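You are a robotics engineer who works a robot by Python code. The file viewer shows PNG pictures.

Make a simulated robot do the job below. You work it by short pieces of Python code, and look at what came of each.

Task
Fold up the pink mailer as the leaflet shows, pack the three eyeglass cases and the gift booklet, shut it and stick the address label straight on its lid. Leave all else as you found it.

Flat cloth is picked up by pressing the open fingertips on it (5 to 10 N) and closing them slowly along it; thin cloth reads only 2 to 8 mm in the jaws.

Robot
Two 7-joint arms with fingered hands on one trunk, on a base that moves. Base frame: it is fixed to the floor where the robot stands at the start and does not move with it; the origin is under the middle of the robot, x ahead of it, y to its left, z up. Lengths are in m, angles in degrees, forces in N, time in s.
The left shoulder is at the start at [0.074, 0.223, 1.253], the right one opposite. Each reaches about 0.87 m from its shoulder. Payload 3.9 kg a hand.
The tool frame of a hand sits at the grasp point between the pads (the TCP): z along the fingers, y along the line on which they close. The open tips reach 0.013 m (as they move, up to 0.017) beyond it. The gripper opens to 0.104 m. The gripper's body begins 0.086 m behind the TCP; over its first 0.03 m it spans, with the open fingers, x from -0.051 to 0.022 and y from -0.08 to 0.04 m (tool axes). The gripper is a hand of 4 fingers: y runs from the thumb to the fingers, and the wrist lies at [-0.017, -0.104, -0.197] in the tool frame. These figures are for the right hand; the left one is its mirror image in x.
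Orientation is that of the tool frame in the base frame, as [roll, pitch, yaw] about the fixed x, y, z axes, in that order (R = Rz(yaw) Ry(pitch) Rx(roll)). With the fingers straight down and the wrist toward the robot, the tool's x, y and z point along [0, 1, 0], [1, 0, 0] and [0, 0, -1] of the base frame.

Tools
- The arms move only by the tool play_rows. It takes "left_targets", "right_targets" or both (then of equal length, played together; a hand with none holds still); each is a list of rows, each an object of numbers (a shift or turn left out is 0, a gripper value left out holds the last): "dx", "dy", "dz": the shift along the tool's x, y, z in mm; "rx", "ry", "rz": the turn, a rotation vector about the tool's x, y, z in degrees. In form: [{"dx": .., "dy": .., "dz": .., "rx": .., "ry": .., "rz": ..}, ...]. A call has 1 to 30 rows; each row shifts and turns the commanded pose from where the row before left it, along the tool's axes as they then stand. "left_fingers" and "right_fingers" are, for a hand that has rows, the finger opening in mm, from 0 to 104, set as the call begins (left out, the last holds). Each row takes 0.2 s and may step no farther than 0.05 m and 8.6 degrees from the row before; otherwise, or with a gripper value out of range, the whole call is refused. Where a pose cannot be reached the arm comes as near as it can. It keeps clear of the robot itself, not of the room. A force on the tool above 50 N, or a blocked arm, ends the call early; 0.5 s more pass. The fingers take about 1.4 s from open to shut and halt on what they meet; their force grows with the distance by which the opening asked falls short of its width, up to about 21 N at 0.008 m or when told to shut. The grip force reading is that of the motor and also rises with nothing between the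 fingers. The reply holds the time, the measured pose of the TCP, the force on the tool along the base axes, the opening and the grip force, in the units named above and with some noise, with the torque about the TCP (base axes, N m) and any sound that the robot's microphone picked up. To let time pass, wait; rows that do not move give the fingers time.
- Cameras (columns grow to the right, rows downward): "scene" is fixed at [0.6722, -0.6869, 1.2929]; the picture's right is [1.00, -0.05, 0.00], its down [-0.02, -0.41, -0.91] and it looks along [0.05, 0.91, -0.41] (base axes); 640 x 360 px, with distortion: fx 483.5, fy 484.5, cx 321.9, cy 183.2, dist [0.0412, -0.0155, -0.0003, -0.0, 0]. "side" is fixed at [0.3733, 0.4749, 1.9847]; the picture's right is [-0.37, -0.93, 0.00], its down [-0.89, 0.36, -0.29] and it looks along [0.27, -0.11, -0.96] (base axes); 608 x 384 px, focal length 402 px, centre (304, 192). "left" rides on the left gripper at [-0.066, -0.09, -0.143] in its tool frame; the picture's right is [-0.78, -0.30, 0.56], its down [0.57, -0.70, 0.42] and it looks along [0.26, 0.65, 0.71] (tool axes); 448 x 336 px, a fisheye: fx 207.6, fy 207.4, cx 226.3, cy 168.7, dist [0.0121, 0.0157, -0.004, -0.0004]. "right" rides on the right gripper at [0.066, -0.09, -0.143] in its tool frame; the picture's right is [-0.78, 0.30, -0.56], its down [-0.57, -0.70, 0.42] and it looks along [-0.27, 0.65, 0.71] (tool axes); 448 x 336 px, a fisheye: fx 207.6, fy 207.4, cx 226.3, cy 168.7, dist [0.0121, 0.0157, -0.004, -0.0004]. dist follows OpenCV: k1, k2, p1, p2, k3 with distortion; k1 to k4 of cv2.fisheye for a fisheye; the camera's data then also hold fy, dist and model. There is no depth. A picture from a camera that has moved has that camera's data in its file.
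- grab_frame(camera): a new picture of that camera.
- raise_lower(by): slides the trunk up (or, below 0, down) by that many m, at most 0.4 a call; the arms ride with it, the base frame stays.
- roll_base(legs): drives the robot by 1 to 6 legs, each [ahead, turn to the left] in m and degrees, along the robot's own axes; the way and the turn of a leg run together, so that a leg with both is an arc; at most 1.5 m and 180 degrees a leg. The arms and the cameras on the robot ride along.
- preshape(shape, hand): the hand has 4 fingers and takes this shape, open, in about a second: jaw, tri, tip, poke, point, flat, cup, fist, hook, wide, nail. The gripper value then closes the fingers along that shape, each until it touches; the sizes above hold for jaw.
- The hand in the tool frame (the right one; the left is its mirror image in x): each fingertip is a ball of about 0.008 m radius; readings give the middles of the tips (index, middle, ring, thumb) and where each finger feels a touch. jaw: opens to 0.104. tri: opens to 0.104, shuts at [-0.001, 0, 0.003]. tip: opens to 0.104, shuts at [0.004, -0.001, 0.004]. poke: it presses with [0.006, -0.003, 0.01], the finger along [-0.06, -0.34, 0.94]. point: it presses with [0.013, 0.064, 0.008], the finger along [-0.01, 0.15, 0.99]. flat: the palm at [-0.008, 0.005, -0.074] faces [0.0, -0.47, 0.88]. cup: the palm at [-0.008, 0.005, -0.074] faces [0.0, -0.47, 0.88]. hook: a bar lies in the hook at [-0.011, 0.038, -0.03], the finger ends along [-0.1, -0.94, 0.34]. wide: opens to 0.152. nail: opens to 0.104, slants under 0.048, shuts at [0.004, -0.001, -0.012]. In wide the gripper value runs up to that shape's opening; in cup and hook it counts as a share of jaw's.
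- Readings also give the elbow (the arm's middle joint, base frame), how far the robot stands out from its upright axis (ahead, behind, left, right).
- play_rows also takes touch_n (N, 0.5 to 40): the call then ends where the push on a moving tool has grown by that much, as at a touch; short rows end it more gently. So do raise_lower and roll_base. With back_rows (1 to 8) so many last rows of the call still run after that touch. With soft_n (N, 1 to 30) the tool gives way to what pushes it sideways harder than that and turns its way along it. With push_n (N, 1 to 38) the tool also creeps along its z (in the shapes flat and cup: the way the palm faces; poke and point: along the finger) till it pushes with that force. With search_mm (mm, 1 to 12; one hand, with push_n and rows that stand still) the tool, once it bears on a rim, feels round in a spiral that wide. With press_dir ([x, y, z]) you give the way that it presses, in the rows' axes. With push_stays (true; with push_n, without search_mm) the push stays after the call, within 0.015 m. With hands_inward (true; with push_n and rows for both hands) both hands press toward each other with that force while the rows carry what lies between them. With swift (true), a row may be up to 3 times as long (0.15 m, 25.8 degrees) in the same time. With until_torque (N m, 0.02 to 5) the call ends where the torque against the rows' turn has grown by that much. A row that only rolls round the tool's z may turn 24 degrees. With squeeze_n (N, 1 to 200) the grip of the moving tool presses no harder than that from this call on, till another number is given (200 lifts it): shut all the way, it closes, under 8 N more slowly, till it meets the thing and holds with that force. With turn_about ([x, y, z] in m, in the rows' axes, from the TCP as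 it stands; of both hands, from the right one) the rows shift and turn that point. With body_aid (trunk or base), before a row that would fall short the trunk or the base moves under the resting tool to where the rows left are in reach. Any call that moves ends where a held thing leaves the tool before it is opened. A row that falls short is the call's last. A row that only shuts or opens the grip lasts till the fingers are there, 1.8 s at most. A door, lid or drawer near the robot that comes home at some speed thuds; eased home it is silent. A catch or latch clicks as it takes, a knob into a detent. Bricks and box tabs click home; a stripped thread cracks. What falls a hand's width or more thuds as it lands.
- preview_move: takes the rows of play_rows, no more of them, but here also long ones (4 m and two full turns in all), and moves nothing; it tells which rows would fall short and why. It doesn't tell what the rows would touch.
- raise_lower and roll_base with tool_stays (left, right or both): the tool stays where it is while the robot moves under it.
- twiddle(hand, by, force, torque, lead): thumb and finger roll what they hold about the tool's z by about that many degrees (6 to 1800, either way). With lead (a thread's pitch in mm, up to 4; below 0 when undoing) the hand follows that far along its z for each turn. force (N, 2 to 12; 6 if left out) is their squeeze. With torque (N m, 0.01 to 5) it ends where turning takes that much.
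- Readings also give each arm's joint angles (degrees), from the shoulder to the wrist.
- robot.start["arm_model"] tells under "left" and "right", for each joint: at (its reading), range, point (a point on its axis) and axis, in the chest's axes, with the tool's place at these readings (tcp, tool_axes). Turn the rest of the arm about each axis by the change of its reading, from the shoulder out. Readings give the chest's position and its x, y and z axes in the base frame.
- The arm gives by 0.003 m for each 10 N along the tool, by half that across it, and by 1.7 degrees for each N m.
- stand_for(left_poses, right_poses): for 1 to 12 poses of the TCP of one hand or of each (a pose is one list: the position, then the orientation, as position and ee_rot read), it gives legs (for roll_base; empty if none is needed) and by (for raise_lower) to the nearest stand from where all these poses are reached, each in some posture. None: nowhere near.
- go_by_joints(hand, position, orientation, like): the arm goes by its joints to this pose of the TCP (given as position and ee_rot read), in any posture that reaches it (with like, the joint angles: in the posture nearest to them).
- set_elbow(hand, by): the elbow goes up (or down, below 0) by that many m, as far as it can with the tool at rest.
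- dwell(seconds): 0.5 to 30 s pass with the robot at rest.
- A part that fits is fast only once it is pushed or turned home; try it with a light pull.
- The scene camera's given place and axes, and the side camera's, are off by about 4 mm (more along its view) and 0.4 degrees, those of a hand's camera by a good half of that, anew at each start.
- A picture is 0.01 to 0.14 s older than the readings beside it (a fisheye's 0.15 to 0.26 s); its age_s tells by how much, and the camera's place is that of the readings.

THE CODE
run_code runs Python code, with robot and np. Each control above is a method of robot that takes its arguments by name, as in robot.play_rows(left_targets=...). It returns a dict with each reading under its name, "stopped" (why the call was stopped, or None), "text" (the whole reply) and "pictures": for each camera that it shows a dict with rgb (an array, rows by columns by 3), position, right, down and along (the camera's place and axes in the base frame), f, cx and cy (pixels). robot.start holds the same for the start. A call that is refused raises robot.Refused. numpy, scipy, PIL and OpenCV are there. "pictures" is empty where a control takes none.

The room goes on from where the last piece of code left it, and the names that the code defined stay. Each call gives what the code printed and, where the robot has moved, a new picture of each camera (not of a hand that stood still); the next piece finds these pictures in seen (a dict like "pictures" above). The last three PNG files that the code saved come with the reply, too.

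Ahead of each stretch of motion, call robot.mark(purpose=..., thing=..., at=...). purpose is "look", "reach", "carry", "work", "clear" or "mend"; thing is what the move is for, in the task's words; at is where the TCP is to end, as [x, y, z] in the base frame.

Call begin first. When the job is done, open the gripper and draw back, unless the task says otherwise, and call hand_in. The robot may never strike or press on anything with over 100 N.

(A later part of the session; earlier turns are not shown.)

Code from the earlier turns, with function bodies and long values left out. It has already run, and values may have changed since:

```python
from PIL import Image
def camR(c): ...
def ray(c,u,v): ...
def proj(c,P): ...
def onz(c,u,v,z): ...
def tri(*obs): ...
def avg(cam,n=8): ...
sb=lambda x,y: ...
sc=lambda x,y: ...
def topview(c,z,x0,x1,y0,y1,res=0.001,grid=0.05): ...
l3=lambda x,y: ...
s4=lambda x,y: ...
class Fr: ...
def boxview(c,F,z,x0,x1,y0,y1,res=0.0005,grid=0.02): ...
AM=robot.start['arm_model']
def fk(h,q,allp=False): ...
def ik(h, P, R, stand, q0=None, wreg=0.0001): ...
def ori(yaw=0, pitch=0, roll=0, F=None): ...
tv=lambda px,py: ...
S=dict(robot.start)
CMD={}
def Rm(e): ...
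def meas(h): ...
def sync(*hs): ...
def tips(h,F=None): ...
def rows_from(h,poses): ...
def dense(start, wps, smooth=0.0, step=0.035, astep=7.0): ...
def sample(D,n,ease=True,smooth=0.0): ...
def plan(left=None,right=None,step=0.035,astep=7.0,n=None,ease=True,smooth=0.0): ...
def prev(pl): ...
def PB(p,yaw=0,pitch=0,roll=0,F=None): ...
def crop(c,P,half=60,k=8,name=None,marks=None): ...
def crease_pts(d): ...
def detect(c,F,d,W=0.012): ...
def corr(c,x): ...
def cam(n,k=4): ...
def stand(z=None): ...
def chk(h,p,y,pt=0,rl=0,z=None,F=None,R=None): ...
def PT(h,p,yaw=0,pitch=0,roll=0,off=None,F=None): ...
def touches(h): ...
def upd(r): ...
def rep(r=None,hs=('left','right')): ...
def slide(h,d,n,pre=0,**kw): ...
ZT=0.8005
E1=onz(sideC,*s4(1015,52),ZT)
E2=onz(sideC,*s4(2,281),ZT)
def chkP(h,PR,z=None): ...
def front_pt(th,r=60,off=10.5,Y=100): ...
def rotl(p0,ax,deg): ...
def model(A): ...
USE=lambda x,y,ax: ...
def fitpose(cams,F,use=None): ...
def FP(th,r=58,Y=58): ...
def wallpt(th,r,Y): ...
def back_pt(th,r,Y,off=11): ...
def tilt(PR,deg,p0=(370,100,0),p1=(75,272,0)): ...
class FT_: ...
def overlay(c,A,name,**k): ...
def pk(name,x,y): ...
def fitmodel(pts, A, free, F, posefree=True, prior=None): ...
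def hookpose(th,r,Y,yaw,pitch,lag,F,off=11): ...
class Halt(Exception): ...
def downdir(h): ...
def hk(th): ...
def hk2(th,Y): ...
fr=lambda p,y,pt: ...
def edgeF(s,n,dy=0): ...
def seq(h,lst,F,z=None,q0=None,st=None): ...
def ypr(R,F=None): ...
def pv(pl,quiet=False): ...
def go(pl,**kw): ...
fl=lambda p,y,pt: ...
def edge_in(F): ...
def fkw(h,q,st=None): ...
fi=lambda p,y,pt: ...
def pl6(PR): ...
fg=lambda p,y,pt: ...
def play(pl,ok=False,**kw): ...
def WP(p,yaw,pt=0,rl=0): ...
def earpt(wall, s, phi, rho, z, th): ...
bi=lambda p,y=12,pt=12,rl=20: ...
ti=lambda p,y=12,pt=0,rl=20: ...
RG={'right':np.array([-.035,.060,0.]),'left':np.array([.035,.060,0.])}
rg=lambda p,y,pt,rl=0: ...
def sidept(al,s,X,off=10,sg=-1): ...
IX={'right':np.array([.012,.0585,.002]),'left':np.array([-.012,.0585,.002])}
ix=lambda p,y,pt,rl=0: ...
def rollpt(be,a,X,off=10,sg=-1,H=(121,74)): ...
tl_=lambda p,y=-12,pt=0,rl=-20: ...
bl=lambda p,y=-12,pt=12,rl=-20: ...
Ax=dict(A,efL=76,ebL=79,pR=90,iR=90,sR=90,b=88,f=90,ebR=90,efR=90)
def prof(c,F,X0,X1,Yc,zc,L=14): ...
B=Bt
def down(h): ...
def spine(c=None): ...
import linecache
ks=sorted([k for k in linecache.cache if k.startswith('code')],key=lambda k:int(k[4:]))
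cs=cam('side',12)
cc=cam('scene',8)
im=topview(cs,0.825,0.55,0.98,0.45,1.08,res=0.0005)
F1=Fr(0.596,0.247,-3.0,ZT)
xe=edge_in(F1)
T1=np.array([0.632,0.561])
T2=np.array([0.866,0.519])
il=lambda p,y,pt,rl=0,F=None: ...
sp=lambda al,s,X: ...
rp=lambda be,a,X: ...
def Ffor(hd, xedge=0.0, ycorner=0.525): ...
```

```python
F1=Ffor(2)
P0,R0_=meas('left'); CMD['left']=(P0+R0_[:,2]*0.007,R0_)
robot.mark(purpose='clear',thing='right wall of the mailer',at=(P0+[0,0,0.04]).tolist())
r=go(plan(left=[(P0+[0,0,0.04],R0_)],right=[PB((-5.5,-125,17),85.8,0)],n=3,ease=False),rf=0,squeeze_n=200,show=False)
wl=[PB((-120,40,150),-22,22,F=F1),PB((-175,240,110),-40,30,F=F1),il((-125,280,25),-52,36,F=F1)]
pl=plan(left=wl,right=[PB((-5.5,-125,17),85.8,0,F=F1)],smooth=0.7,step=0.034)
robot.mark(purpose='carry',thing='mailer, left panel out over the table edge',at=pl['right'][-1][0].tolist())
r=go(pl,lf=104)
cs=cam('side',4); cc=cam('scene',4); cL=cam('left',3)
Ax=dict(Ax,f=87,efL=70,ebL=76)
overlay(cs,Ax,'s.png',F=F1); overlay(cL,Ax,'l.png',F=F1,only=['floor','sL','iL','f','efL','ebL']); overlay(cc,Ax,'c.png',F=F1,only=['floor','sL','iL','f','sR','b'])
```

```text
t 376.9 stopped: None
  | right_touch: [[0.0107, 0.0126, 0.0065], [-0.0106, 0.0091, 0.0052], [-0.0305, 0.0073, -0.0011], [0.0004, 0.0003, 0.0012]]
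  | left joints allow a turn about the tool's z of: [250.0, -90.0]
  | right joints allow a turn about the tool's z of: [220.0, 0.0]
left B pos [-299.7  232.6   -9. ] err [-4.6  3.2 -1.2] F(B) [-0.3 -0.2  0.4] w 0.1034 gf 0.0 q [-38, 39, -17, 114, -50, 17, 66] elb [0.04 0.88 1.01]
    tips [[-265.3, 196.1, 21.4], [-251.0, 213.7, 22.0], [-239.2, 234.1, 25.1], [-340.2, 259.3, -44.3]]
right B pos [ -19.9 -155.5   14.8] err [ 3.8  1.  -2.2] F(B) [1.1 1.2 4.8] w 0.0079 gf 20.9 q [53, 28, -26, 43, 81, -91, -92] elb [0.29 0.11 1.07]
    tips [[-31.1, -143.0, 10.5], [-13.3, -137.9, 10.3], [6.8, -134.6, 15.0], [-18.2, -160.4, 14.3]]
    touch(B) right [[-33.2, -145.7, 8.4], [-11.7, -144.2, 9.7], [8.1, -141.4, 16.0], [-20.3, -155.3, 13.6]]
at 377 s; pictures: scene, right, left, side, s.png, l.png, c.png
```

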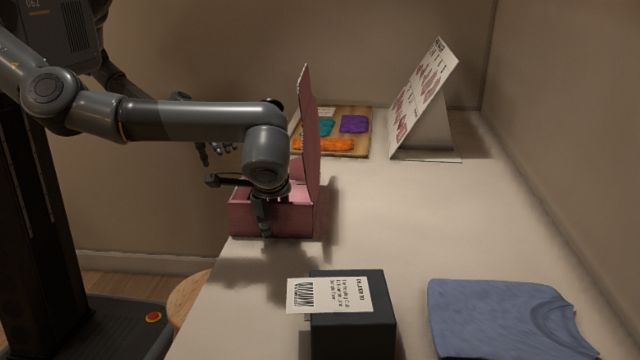

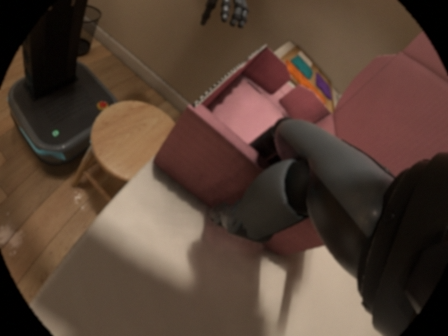

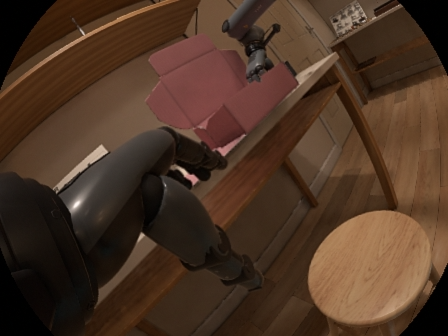

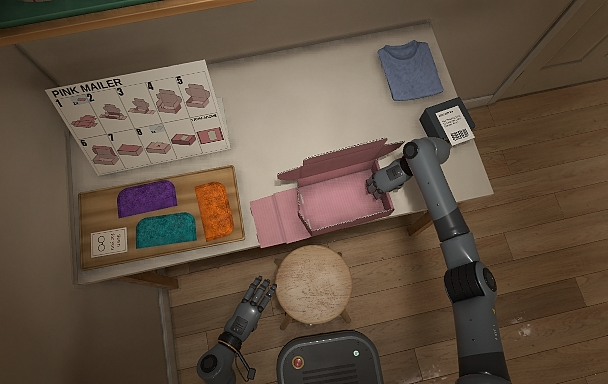

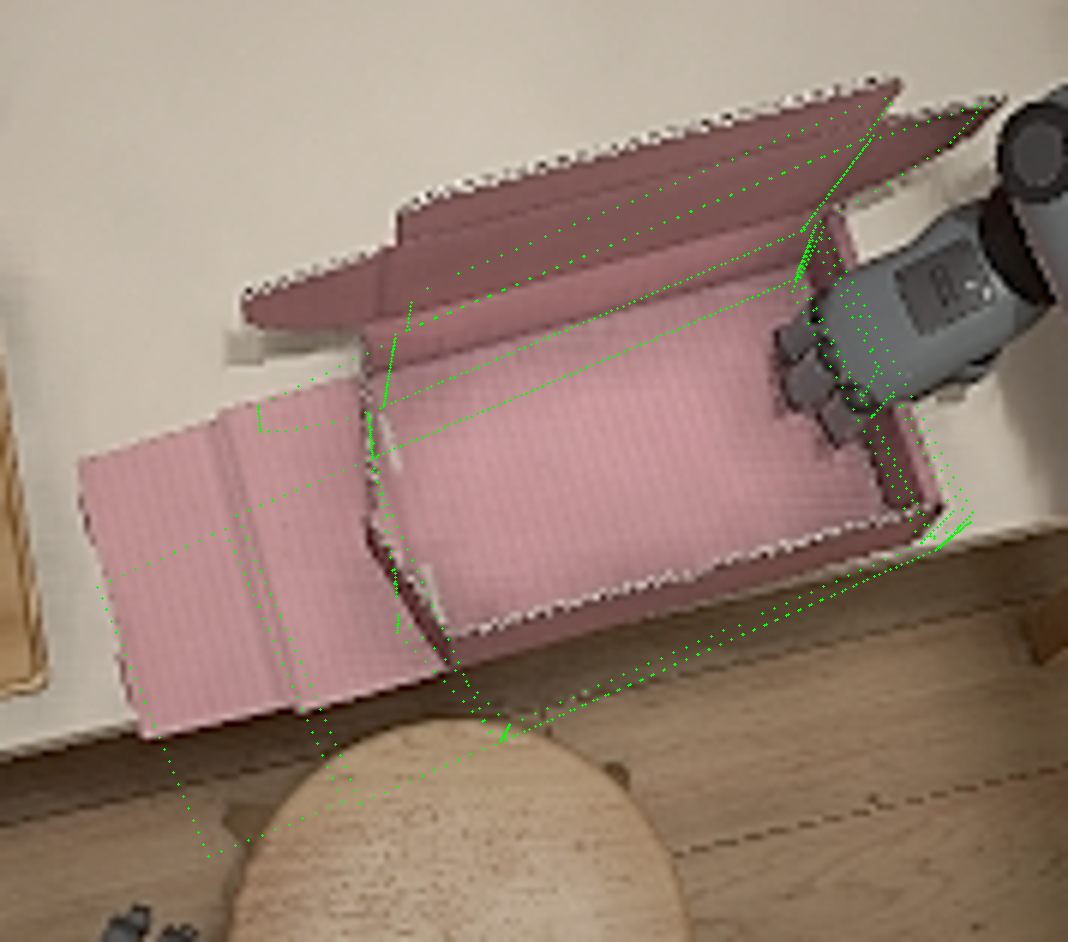

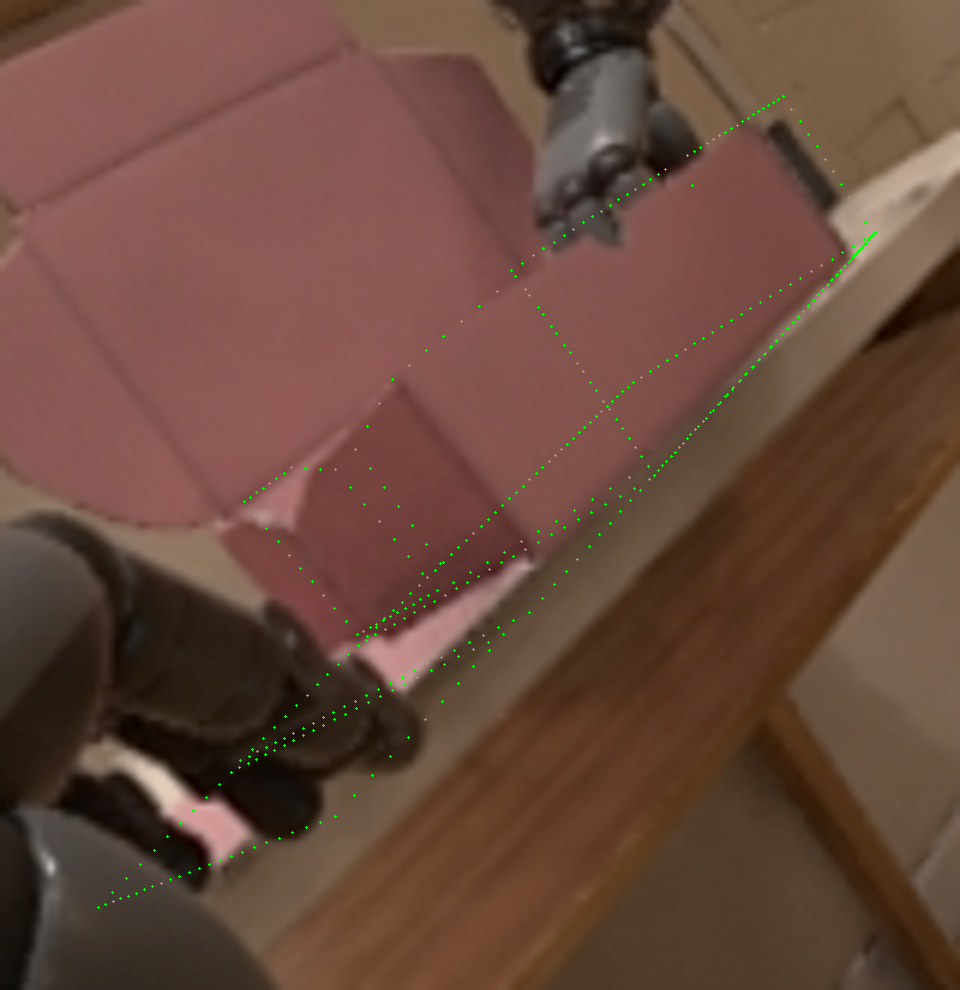

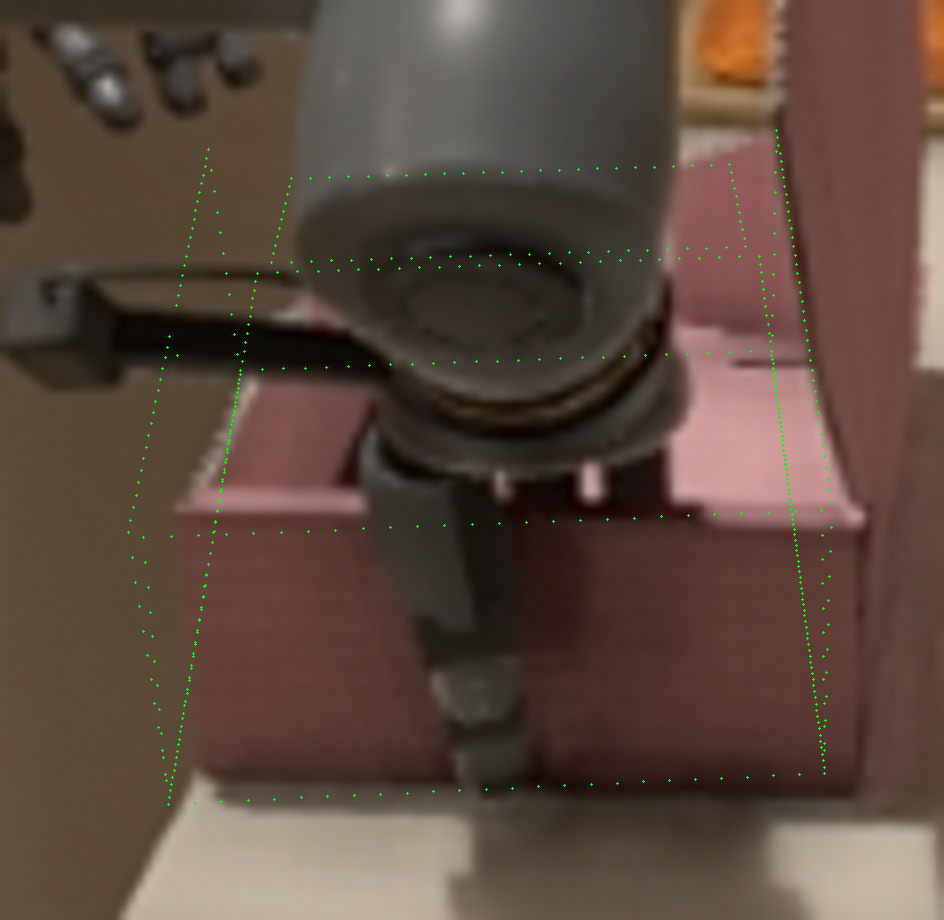

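```python
pts=[('floor',3,pk('s.png',452,668)),('iL',3,pk('s.png',143,739)),('iL',2,pk('s.png',79,465)),('sL',3,pk('s.png',297,714)),('sL',2,pk('s.png',220,412)),('sR',3,pk('s.png',943,510)),('floor',0,pk('c.png',207,779)),('floor',1,pk('c.png',857,795)),('floor',3,pk('l.png',533,563)),('floor',0,pk('l.png',846,258))]
A2,F2=fitmodel(pts,dict(Ax,sL=0,pL=0,iL=0),['sL'],F1)
print([round(edge_in(F2)(y)) for y in (-123,0,123,256,277,340)], (F2.b(np.r_[T1,ZT])*1000).round())
B=F2; rep()
```

```text
pose [ 0.6361  0.2492 -6.5389] {'f': 87.0, 'b': 88.0, 'lid': 8.0, 'ebL': 76.0, 'ebR': 90.0, 'efL': 70.0, 'efR': 90.0, 'sR': 90.0, 'pR': 90.0, 'iR': 90.0, 'sL': -3.4, 'pL': 0.0, 'iL': 0.0} res [2.3 0.2 0.1 0.  0.2 0.  0.2 0.9 0.3 0.2 0.6 0.5 0.3 0.6 0.  0.1 0.  1.7
 1.  1.2]
[-83, -78, -73, -68, -67, -64] [-40. 309.   0.]
left B pos [-222.   300.3   -9. ] err [-4.   3.9 -1.2] F(B) [-0.3 -0.1  0.4] w 0.1034 gf 0.0 q [-38, 39, -17, 114, -50, 17, 66] elb [0.04 0.88 1.01]
    tips [[-194.0, 258.7, 21.4], [-177.0, 273.8, 22.0], [-162.1, 292.0, 25.1], [-257.6, 333.3, -44.3]]
right B pos [  -8.8 -128.    14.8] err [ 4.   0.4 -2.2] F(B) [1.3 1.  4.8] w 0.0079 gf 20.9 q [53, 28, -26, 43, 81, -91, -92] elb [0.29 0.11 1.07]
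    tips [[-17.8, -113.9, 10.5], [0.6, -111.7, 10.3], [21.0, -111.7, 15.0], [-7.9, -133.1, 14.3]]
    touch(B) right [[-20.3, -116.1, 8.4], [1.2, -118.2, 9.7], [21.1, -118.6, 16.0], [-9.2, -127.7, 13.6]]
at 377 s; pictures: none, as the robot has not moved
```

```python
sync()
rl_=lambda p,y,pt,rl=0,F=None: PT('left',p,y,pt,rl,RG['left'],F=F)
F3=Fr(*B.w(np.array([-0.025,-0.012,0]))[:2],B.yaw,ZT)
print([round(edge_in(F3)(y)) for y in (-123,0,123,256,340)])
Pr,Rr=CMD['right']
pl=plan(right=[(Pr+B.R@np.array([-0.025,-0.012,0.002]),Rr)],left=[rl_((-122,272,2),-38,40,F=F3)],n=4)
robot.mark(purpose='carry',thing='mailer, left panel out over the table edge',at=pl['right'][-1][0].tolist())
r=go(pl,show=False)
B=F3
pl=plan(right=[PB((-4,-112,19),90,0),PB((0,-91,17),86,0)],left=[rl_((-105,266,-16),-30,42),rl_((-78,258,-24),-30,42)],n=6,ease=False)
robot.mark(purpose='reach',thing='left side panel of the mailer',at=pl['left'][-1][0].tolist())
r=go(pl,rf=80)
r=play({'right':[CMD['right']]*4},push_n=12)
cs=cam('side',4); cc=cam('scene',4); cL=cam('left',3)
overlay(cs,Ax,'s.png',only=['floor','sL','iL','f','sR','b']); overlay(cL,Ax,'l.png',only=['floor','sL','iL','f']); overlay(cc,Ax,'c.png',only=['floor','sL','iL','f','sR','b'])
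```

```text
[-58, -53, -48, -43, -40]
t 380.5 stopped: None
  | left joints allow a turn about the tool's z of: [310.0, -10.0]
  | right joints allow a turn about the tool's z of: [230.0, -40.0]
left B pos [-132.6  249.5  -63.2] err [ 1.6 -0.5  0.9] F(B) [-0.   0.1  0.1] w 0.1034 gf 0.1 q [-31, 6, -18, 97, -49, 17, 44] elb [0.04 0.73 0.93]
    tips [[-99.6, 216.8, -27.4], [-86.6, 235.3, -26.2], [-76.4, 256.6, -23.0], [-170.4, 272.0, -104.0]]
right B pos [ -2.8 -92.6  16.4] err [-2.8 -1.6 -0.6] F(B) [ 0.1  0.3 -0.4] w 0.0808 gf 0.1 q [42, 32, -24, 66, 78, -87, -75] elb [0.25 0.09 1.04]
    tips [[-10.9, -44.9, 11.8], [11.3, -45.2, 11.8], [34.3, -47.3, 15.0], [-5.0, -140.3, 13.9]]
t 381.4 stopped: None
  | left_mean force: [0.2, -0.46, -0.3]
  | right_mean force: [-1.54, -0.53, 7.06]
  | right_touch: [-, [-0.0107, 0.0468, 0.0123], -, -]
  | right joints allow a turn about the tool's z of: [220.0, -30.0]
right B pos [ -3.9 -91.2  14.2] err [0. 0. 0.] F(B) [-2.1 -1.7 10.7] w 0.0796 gf 0.0 q [42, 31, -23, 65, 79, -86, -76] elb [0.24 0.09 1.03]
    tips [[-11.7, -43.3, 10.3], [9.2, -45.1, 11.6], [33.4, -46.0, 14.1], [-6.3, -139.2, 10.5]]
    touch(B) right [None, [9.7, -45.0, 2.3], None, None]
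at 381 s; pictures: scene, right, left, side, s.png, l.png, c.png
```

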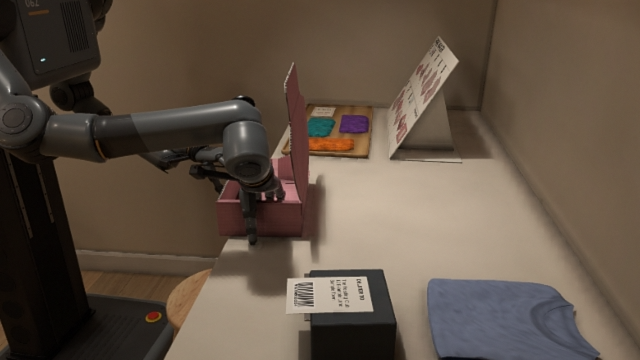

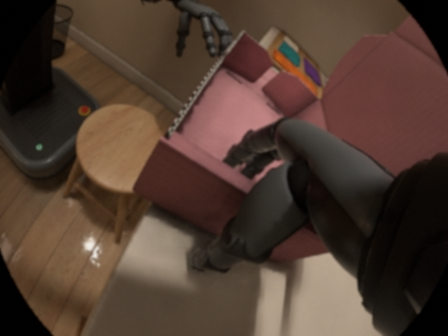

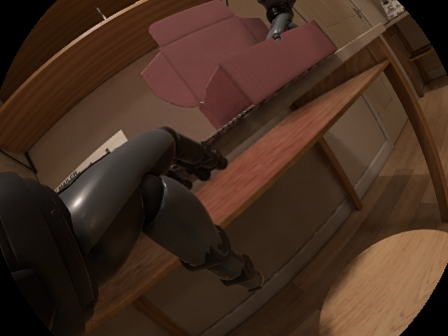

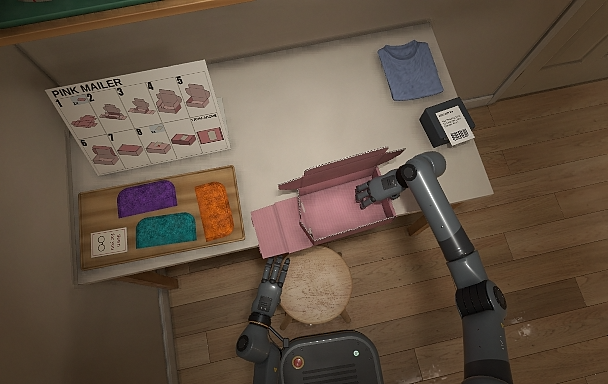

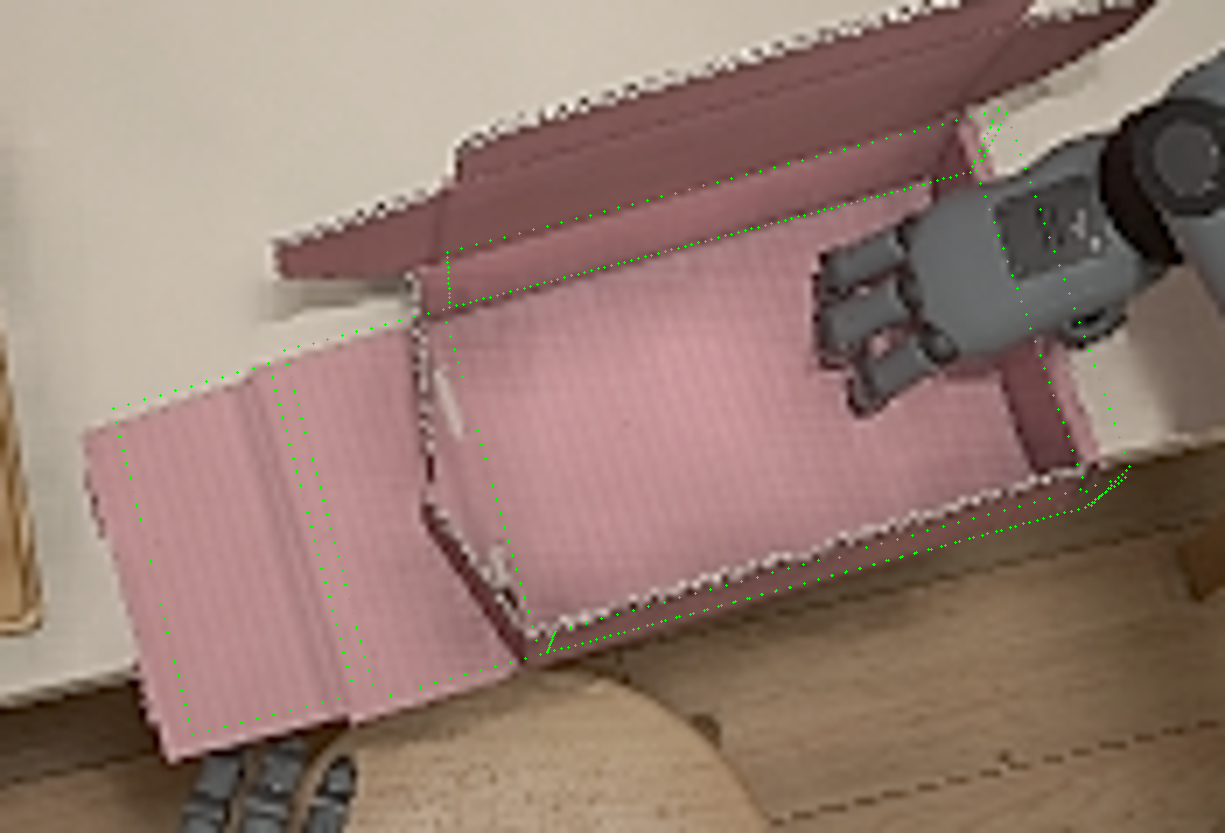

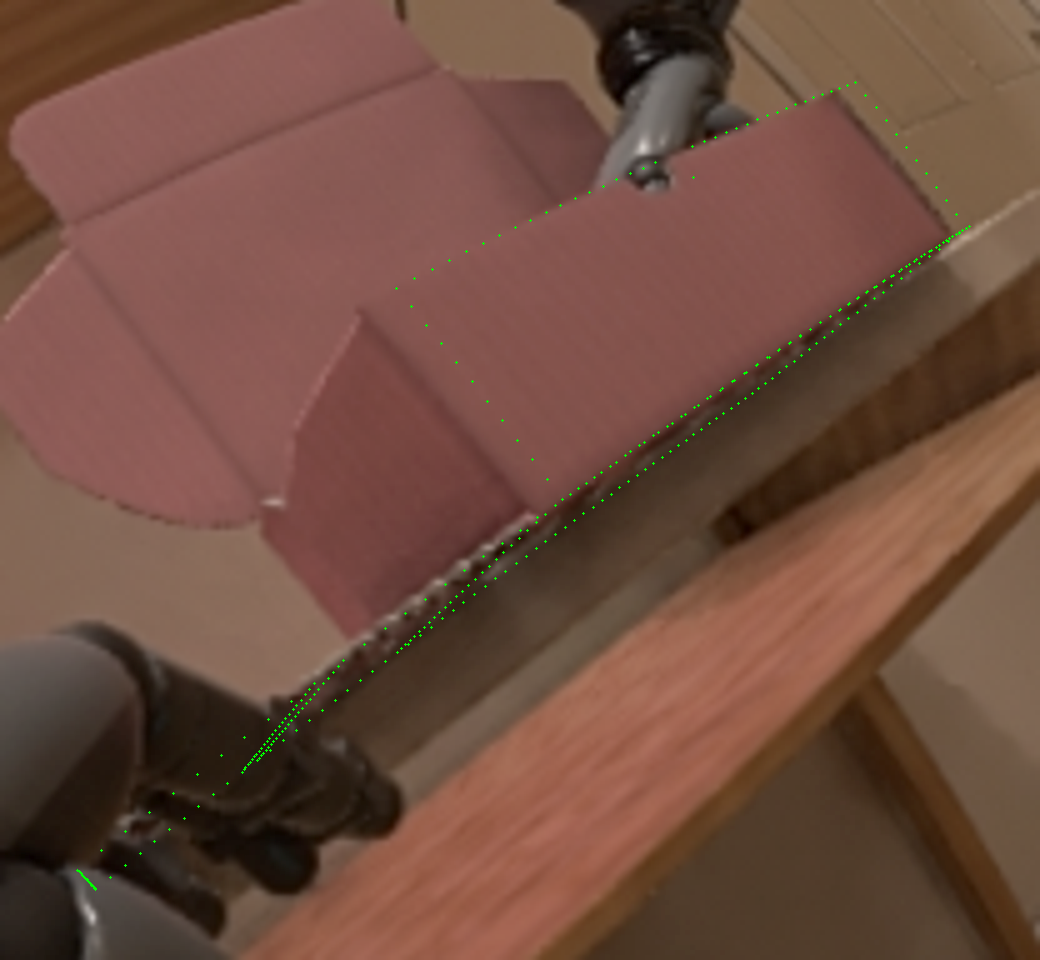

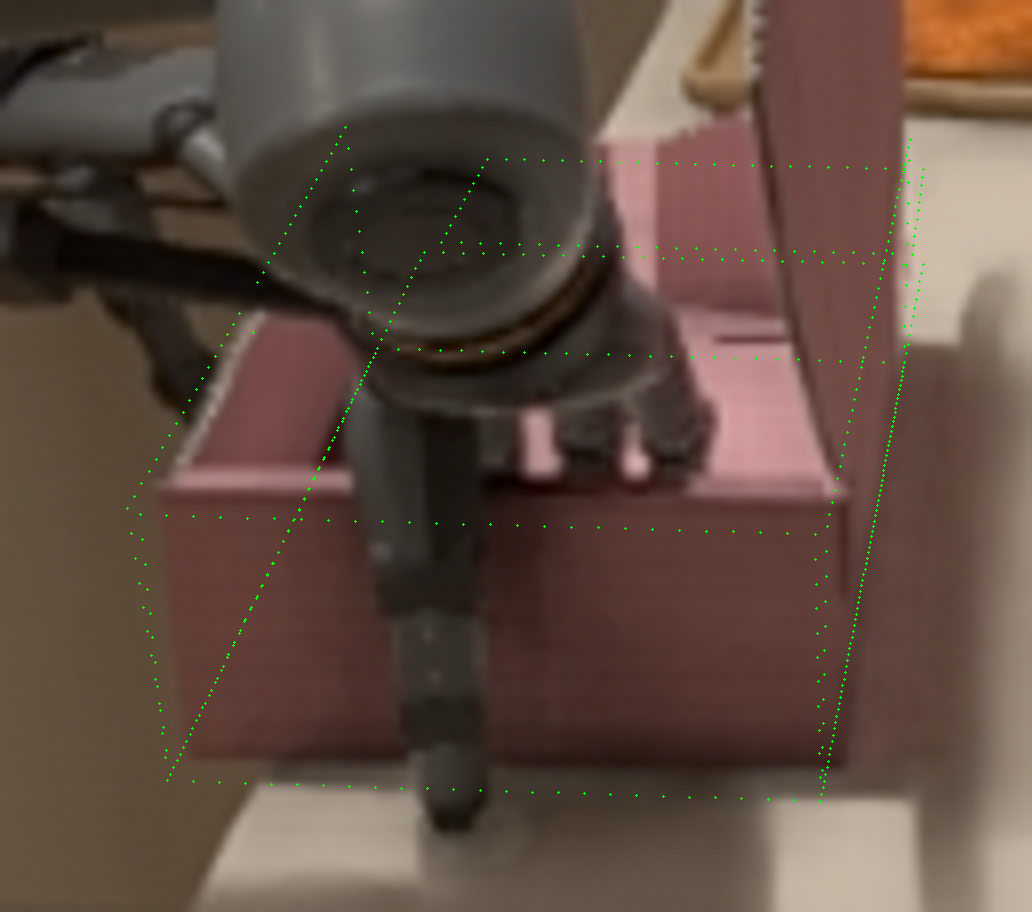

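```python
pts=[('floor',3,pk('s.png',523,668)),('iL',3,pk('s.png',170,762)),('iL',2,pk('s.png',85,438)),('sL',3,pk('s.png',355,725)),('sL',2,pk('s.png',250,378)),('sR',3,pk('s.png',1098,463)),('floor',0,pk('c.png',193,758)),('floor',1,pk('c.png',845,765)),('floor',3,pk('l.png',527,515)),('floor',0,pk('l.png',950,233)),('f',1,pk('l.png',527,513)),('f',2,pk('l.png',361,312)),('f',6,pk('l.png',836,95))]
A2,F2=fitmodel(pts,dict(Ax,sL=0,pL=0,iL=0),['f'],B)
print([round(edge_in(F2)(y)) for y in (-123,0,123,256,277,340)], (F2.b(np.r_[T1,ZT])*1000).round())
B=F2; rep()
```

```text
pose [ 0.6111  0.2543 -4.774 ] {'f': 90.1, 'b': 88.0, 'lid': 8.0, 'ebL': 76.0, 'ebR': 90.0, 'efL': 70.0, 'efR': 90.0, 'sR': 90.0, 'pR': 90.0, 'iR': 90.0, 'sL': 0.0, 'pL': 0.0, 'iL': 0.0} res [0.9 0.5 0.  0.  0.5 0.1 0.3 0.6 0.1 0.6 0.2 0.5 0.1 0.3 0.5 0.  0.6 1.4
 0.3 1.  2.2 0.6 0.3 1.2 1.1 0.6]
[-61, -52, -44, -34, -33, -28] [ -5. 307.   0.]
left B pos [-127.7  239.1  -63. ] err [-1.4 -0.7  1.1] F(B) [ 0.4 -0.4 -0.1] w 0.1034 gf 0.0 q [-31, 6, -18, 97, -49, 17, 44] elb [0.04 0.73 0.93]
    tips [[-95.9, 205.4, -27.2], [-82.3, 223.5, -25.9], [-71.5, 244.4, -22.7], [-164.8, 262.8, -103.9]]
right B pos [  -6.7 -105.2   14.2] err [0. 0. 0.] F(B) [-2.2 -1.6 10.7] w 0.0796 gf 0.0 q [42, 31, -23, 65, 79, -86, -76] elb [0.24 0.09 1.03]
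    tips [[-13.1, -57.2, 10.3], [7.8, -59.5, 11.6], [31.9, -61.2, 14.1], [-10.6, -153.1, 10.5]]
    touch(B) right [None, [8.3, -59.5, 2.3], None, None]
at 381 s; pictures: none, as the robot has not moved
```

```python
sync('left')
w1=[rl_((-73,250,-10),-30,42),rl_((-73,253,8),-30,42),rl_((-73,248,28),-31,42),rl_((-73,240,50),-33,41),rl_((-73,229,66),-34,40),rl_((-73,219,82),-35,40)]
w2=[rl_((-72,238,50),-38,40),rl_((-62,264,28),-48,40),il((-60,258,26),-62,38)]
w3=[il(sp(22,132,-57),-62,38),il(sp(35,130,-56),-63,36),il(sp(50,130,-48),-65,32),il(sp(65,130,-32),-69,26),il(sp(80,130,-20),-73,19),il(sp(91,130,-16),-75,15)]
if pv(plan(left=w1+w2+w3,step=0.03)):
    robot.mark(purpose='work',thing='left side wall of the mailer',at=w1[-1][0].tolist())
    r=go(plan(left=w1,step=0.014,ease=False),hold=1)
    cs=cam('side',2); overlay(cs,dict(Ax,sL=42),'s.png',only=['floor','sL','iL']); cL=cam('left',2); overlay(cL,dict(Ax,sL=42),'l.png',only=['floor','sL','iL'])
```

```text
16 rows; every row is in reach
t 384.6 stopped: None
  | left_touch: [-, -, [0.0311, 0.0674, -0.001], -]
  | right_touch: [-, [-0.0083, 0.0492, 0.0128], -, -]
  | left joints allow a turn about the tool's z of: [330.0, -40.0]
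left B pos [-128.   215.5   43.4] err [ 2.8 -1.2 -0. ] F(B) [ 0.4  1.  -1.1] w 0.1031 gf 0.0 q [-24, 33, -31, 118, -52, -7, 68] elb [0.1  0.85 0.96]
    tips [[-96.9, 180.0, 78.1], [-82.3, 197.4, 79.1], [-70.3, 217.7, 82.0], [-165.0, 241.2, 3.8]]
    touch(B) left [None, None, [-68.3, 212.1, 87.4], None]
at 385 s; pictures: scene, left, side, s.png, l.png
```

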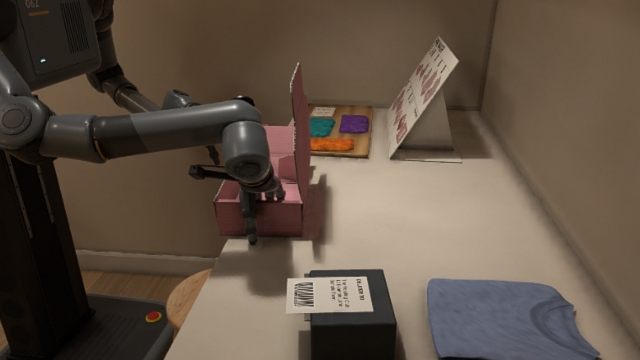

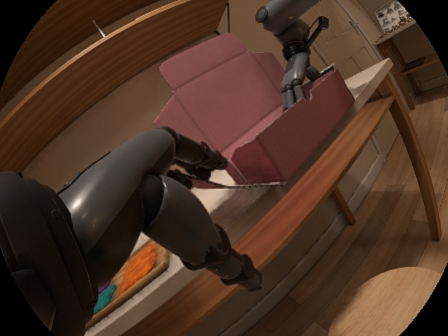

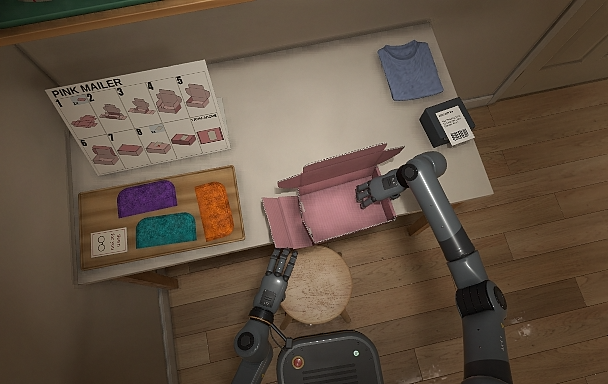

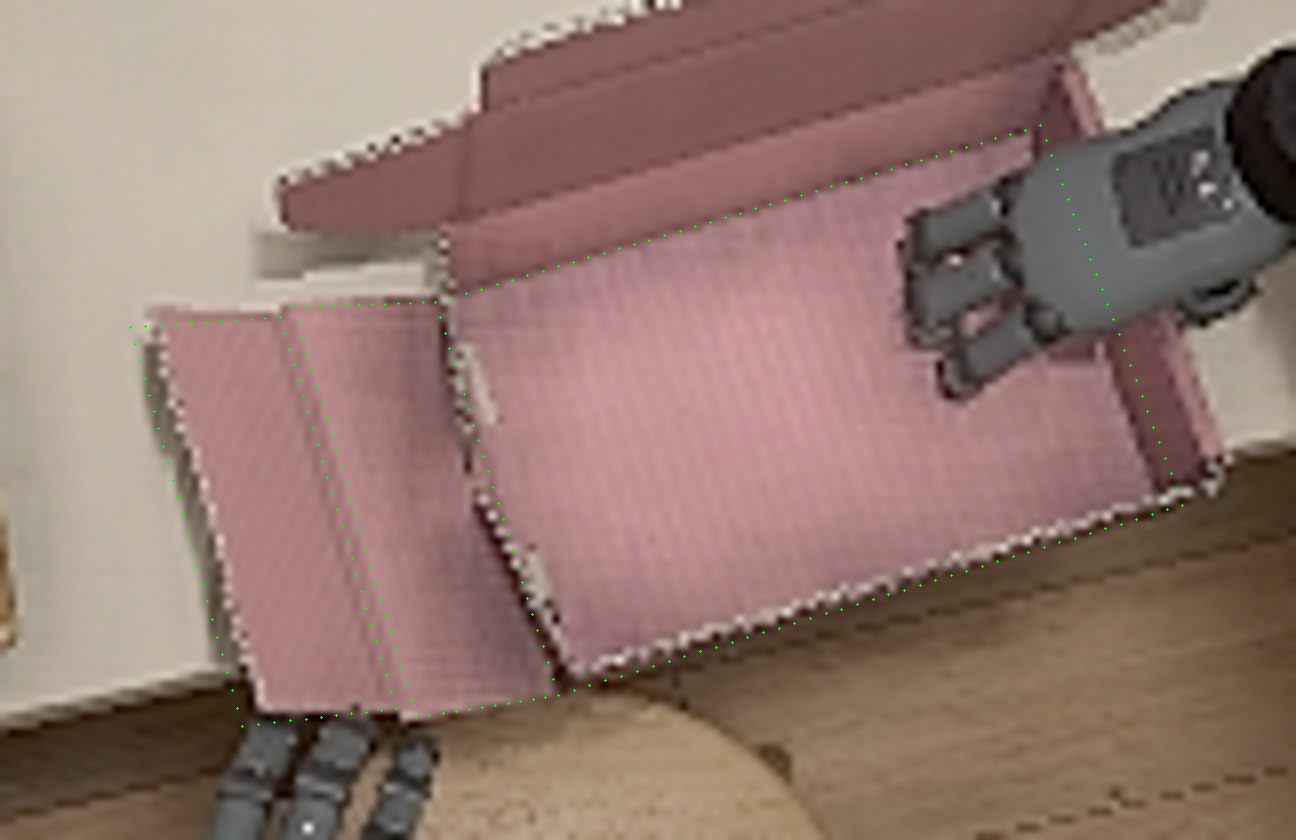

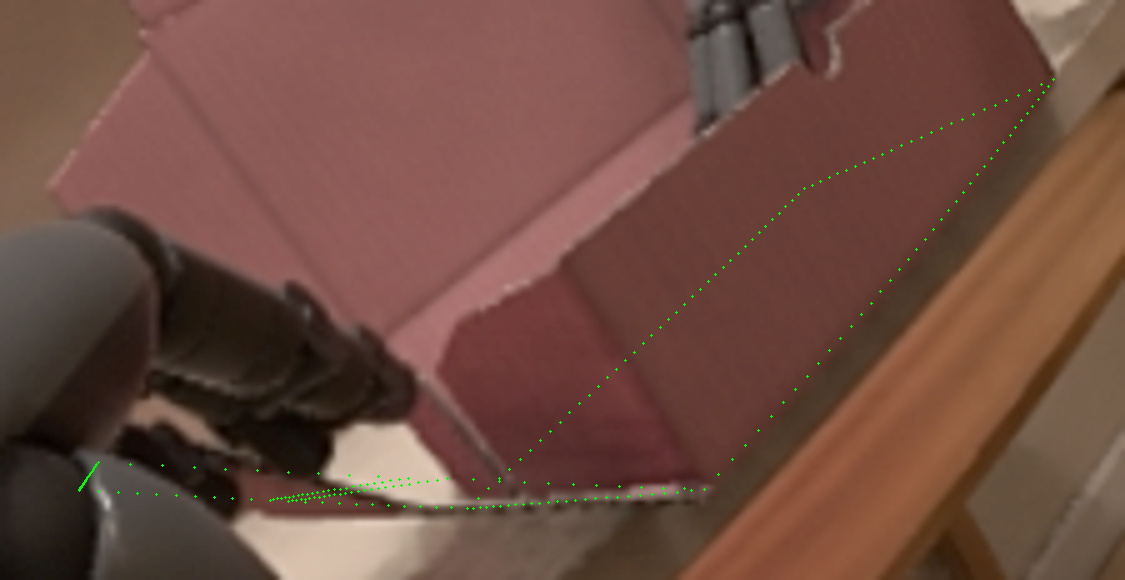

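```python
sync('left')
robot.mark(purpose='work',thing='left side wall of the mailer',at=w2[-1][0].tolist())
r=go(plan(left=w2,step=0.02,smooth=0.4),hold=1)
cs=cam('side',2); overlay(cs,dict(Ax,sL=26),'s.png',only=['floor','sL','iL','f']); cL=cam('left',2); overlay(cL,dict(Ax,sL=26),'l.png',only=['floor','sL','iL','f'])
```

```text
t 387.6 stopped: None
  | left_touch: [-, [0.0191, 0.0693, -0.0075], -, -]
  | right_touch: [-, [-0.009, 0.0506, 0.0125], -, -]
  | left joints allow a turn about the tool's z of: [250.0, -200.0]
left B pos [-71.9 308.6  -8.4] err [-0.3  3.2  0. ] F(B) [-0.6  1.1 -0.6] w 0.1034 gf 0.1 q [-8, 47, -23, 89, -41, 38, 69] elb [0.2  0.89 0.99]
    tips [[-60.0, 261.7, 24.6], [-39.1, 270.5, 25.7], [-19.5, 284.0, 27.8], [-93.5, 349.7, -46.4]]
    touch(B) left [None, [-31.7, 273.5, 40.3], None, None]
at 388 s; pictures: scene, left, side, s.png, l.png
```

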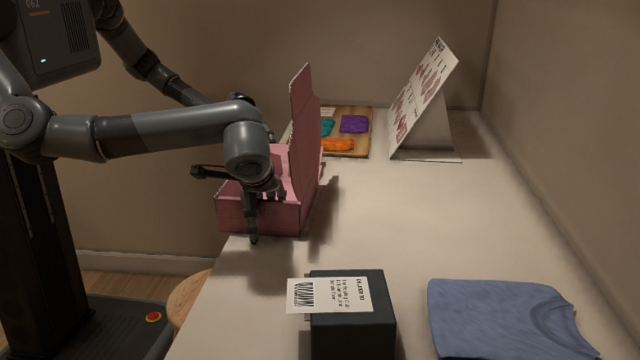

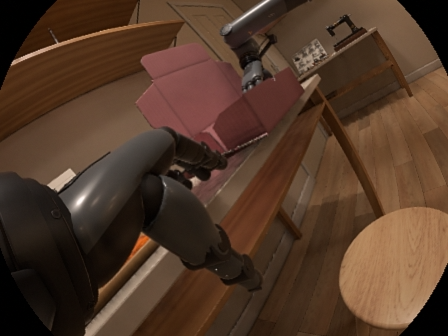

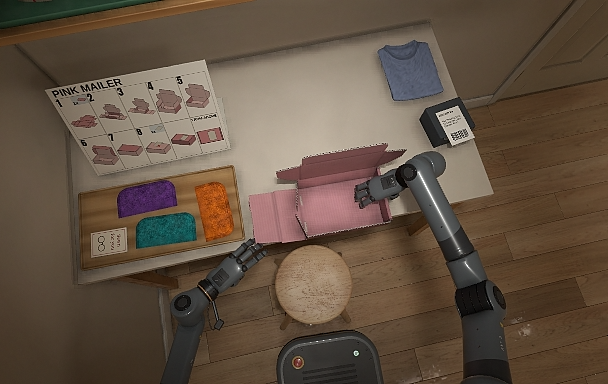

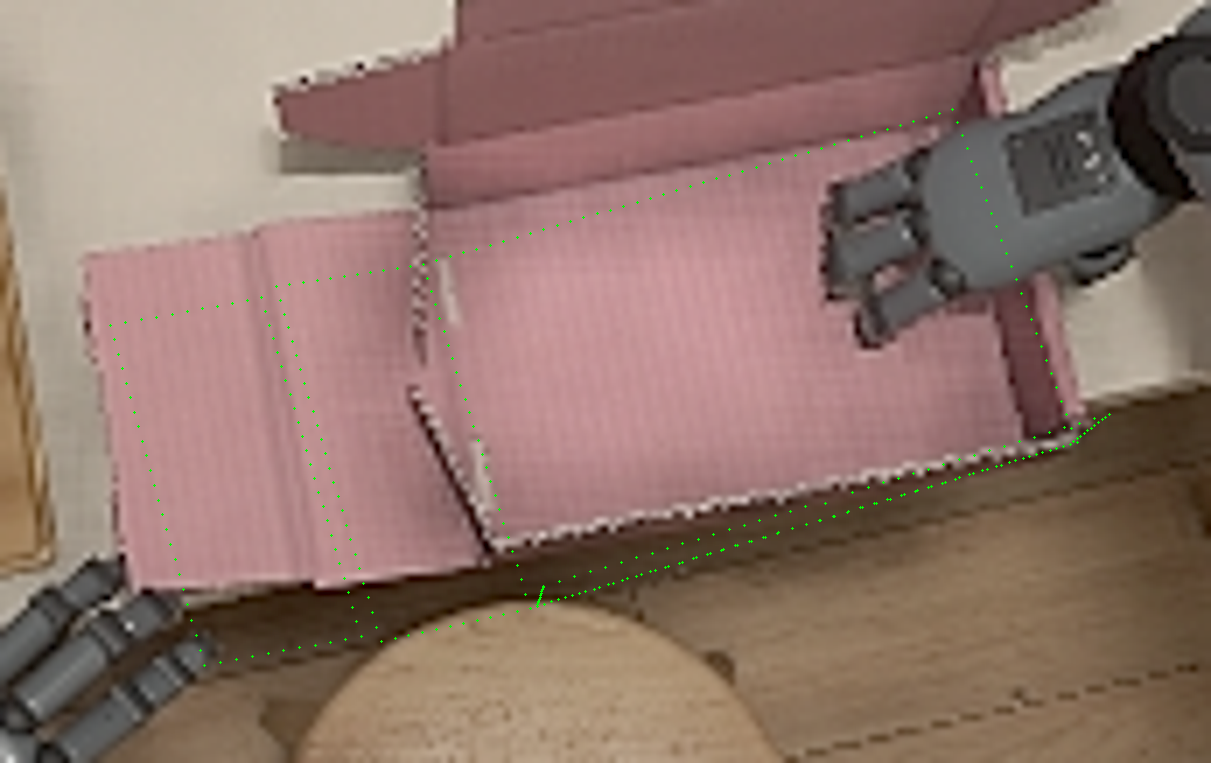

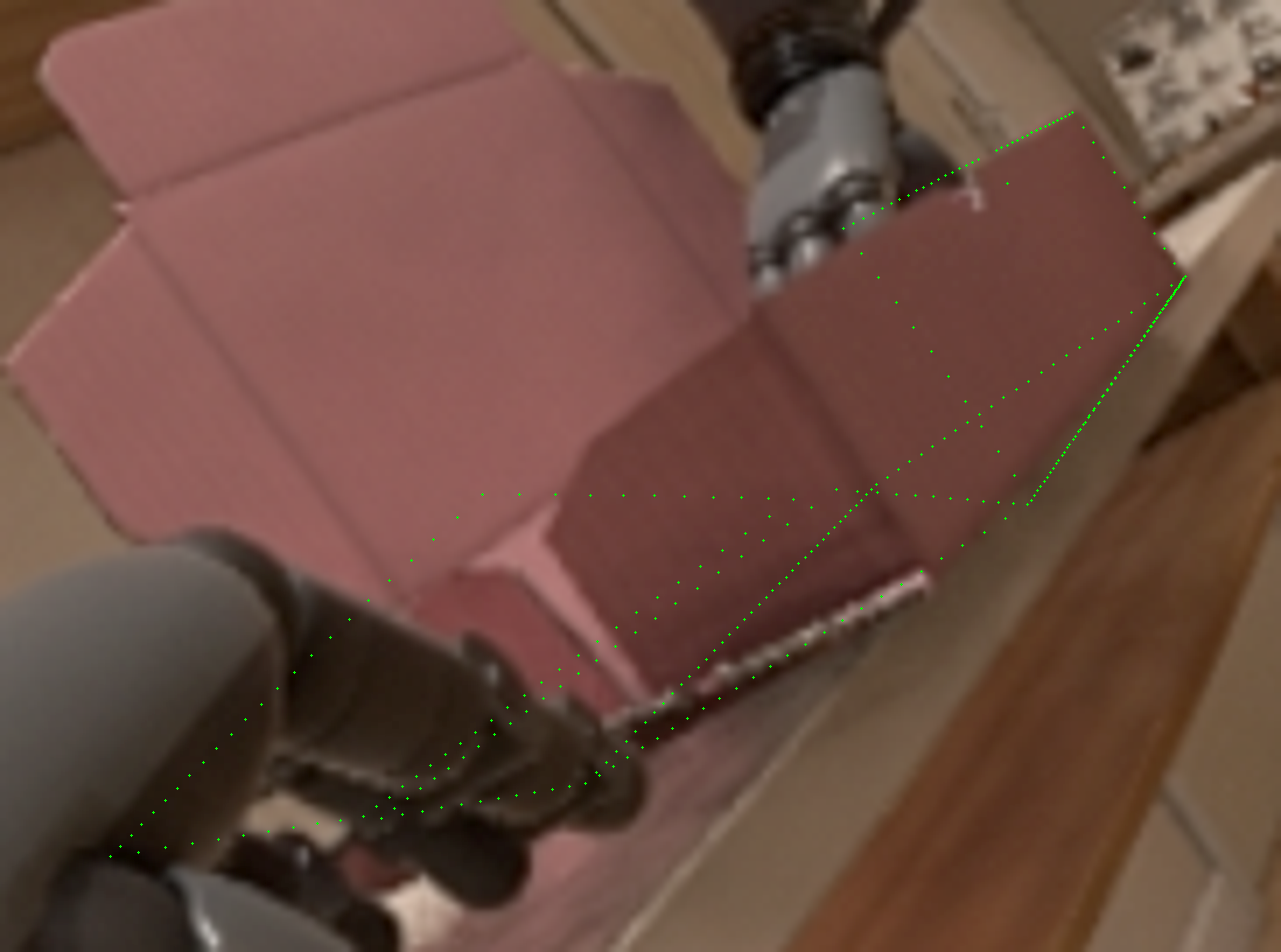

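```python
cc=cam('scene',3); overlay(cc,dict(Ax,sL=16),'c.png',only=['floor','sL','iL','f','sR','b'])
pts=[('floor',3,pk('s.png',490,562)),('iL',3,pk('s.png',131,590)),('iL',2,pk('s.png',86,258)),('sL',3,pk('s.png',315,588)),('sL',2,pk('s.png',257,230)),('sR',3,pk('s.png',1080,412)),('floor',3,pk('l.png',930,585)),('floor',0,pk('l.png',1185,275)),('f',2,pk('l.png',752,310)),('f',6,pk('l.png',1077,113))]
A2,F2=fitmodel(pts,dict(Ax,sL=16,pL=0,iL=0),['f','sL'],B)
print([round(edge_in(F2)(y)) for y in (-123,0,123,256,277,340)], (F2.b(np.r_[T1,ZT])*1000).round())
B=F2; Ax=A2; rep(); print(ypr(meas('left')[1]))
overlay(cs,Ax,'s.png',only=['floor','sL','iL','f','efL','ebL','b']);overlay(cc,Ax,'c.png',only=['floor','sL','iL','f','sR','b'])
```

```text
pose [  0.6223   0.2581 -11.193 ] {'f': 85.1, 'b': 88.0, 'lid': 8.0, 'ebL': 76.0, 'ebR': 90.0, 'efL': 70.0, 'efR': 90.0, 'sR': 90.0, 'pR': 90.0, 'iR': 90.0, 'sL': 14.3, 'pL': 0.0, 'iL': 0.0} res [0.9 0.1 0.3 0.7 0.6 0.1 0.7 0.6 0.2 0.4 0.3 1.  0.6 0.7 0.  0.9 0.5 1.2
 0.4 0.4]
[-58, -63, -68, -73, -74, -77] [-49. 299.   0.]
left B pos [-116.2  292.7   -8.4] err [-0.6  3.1  0. ] F(B) [-0.7  1.  -0.6] w 0.1034 gf 0.1 q [-8, 47, -23, 89, -41, 38, 69] elb [0.2  0.89 0.99]
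    tips [[-99.1, 247.3, 24.6], [-79.3, 258.5, 25.7], [-61.3, 274.1, 27.8], [-142.3, 331.1, -46.4]]
right B pos [  -2.3 -110.3   14.1] err [ 2.9  1.  -0.1] F(B) [ 2.5  2.  11.2] w 0.0812 gf 0.0 q [42, 31, -23, 65, 79, -86, -76] elb [0.25 0.09 1.03]
    tips [[-13.6, -63.2, 10.3], [8.0, -61.2, 10.6], [31.5, -62.5, 14.4], [-1.1, -158.3, 10.1]]
    touch(B) left [None, [-72.3, 262.3, 40.3], None, None]
    touch(B) right [None, [6.2, -59.4, 2.3], None, None]
(np.float64(-55.5), np.float64(38.1), np.float64(0.2))
at 388 s; pictures: s.png, c.png
```

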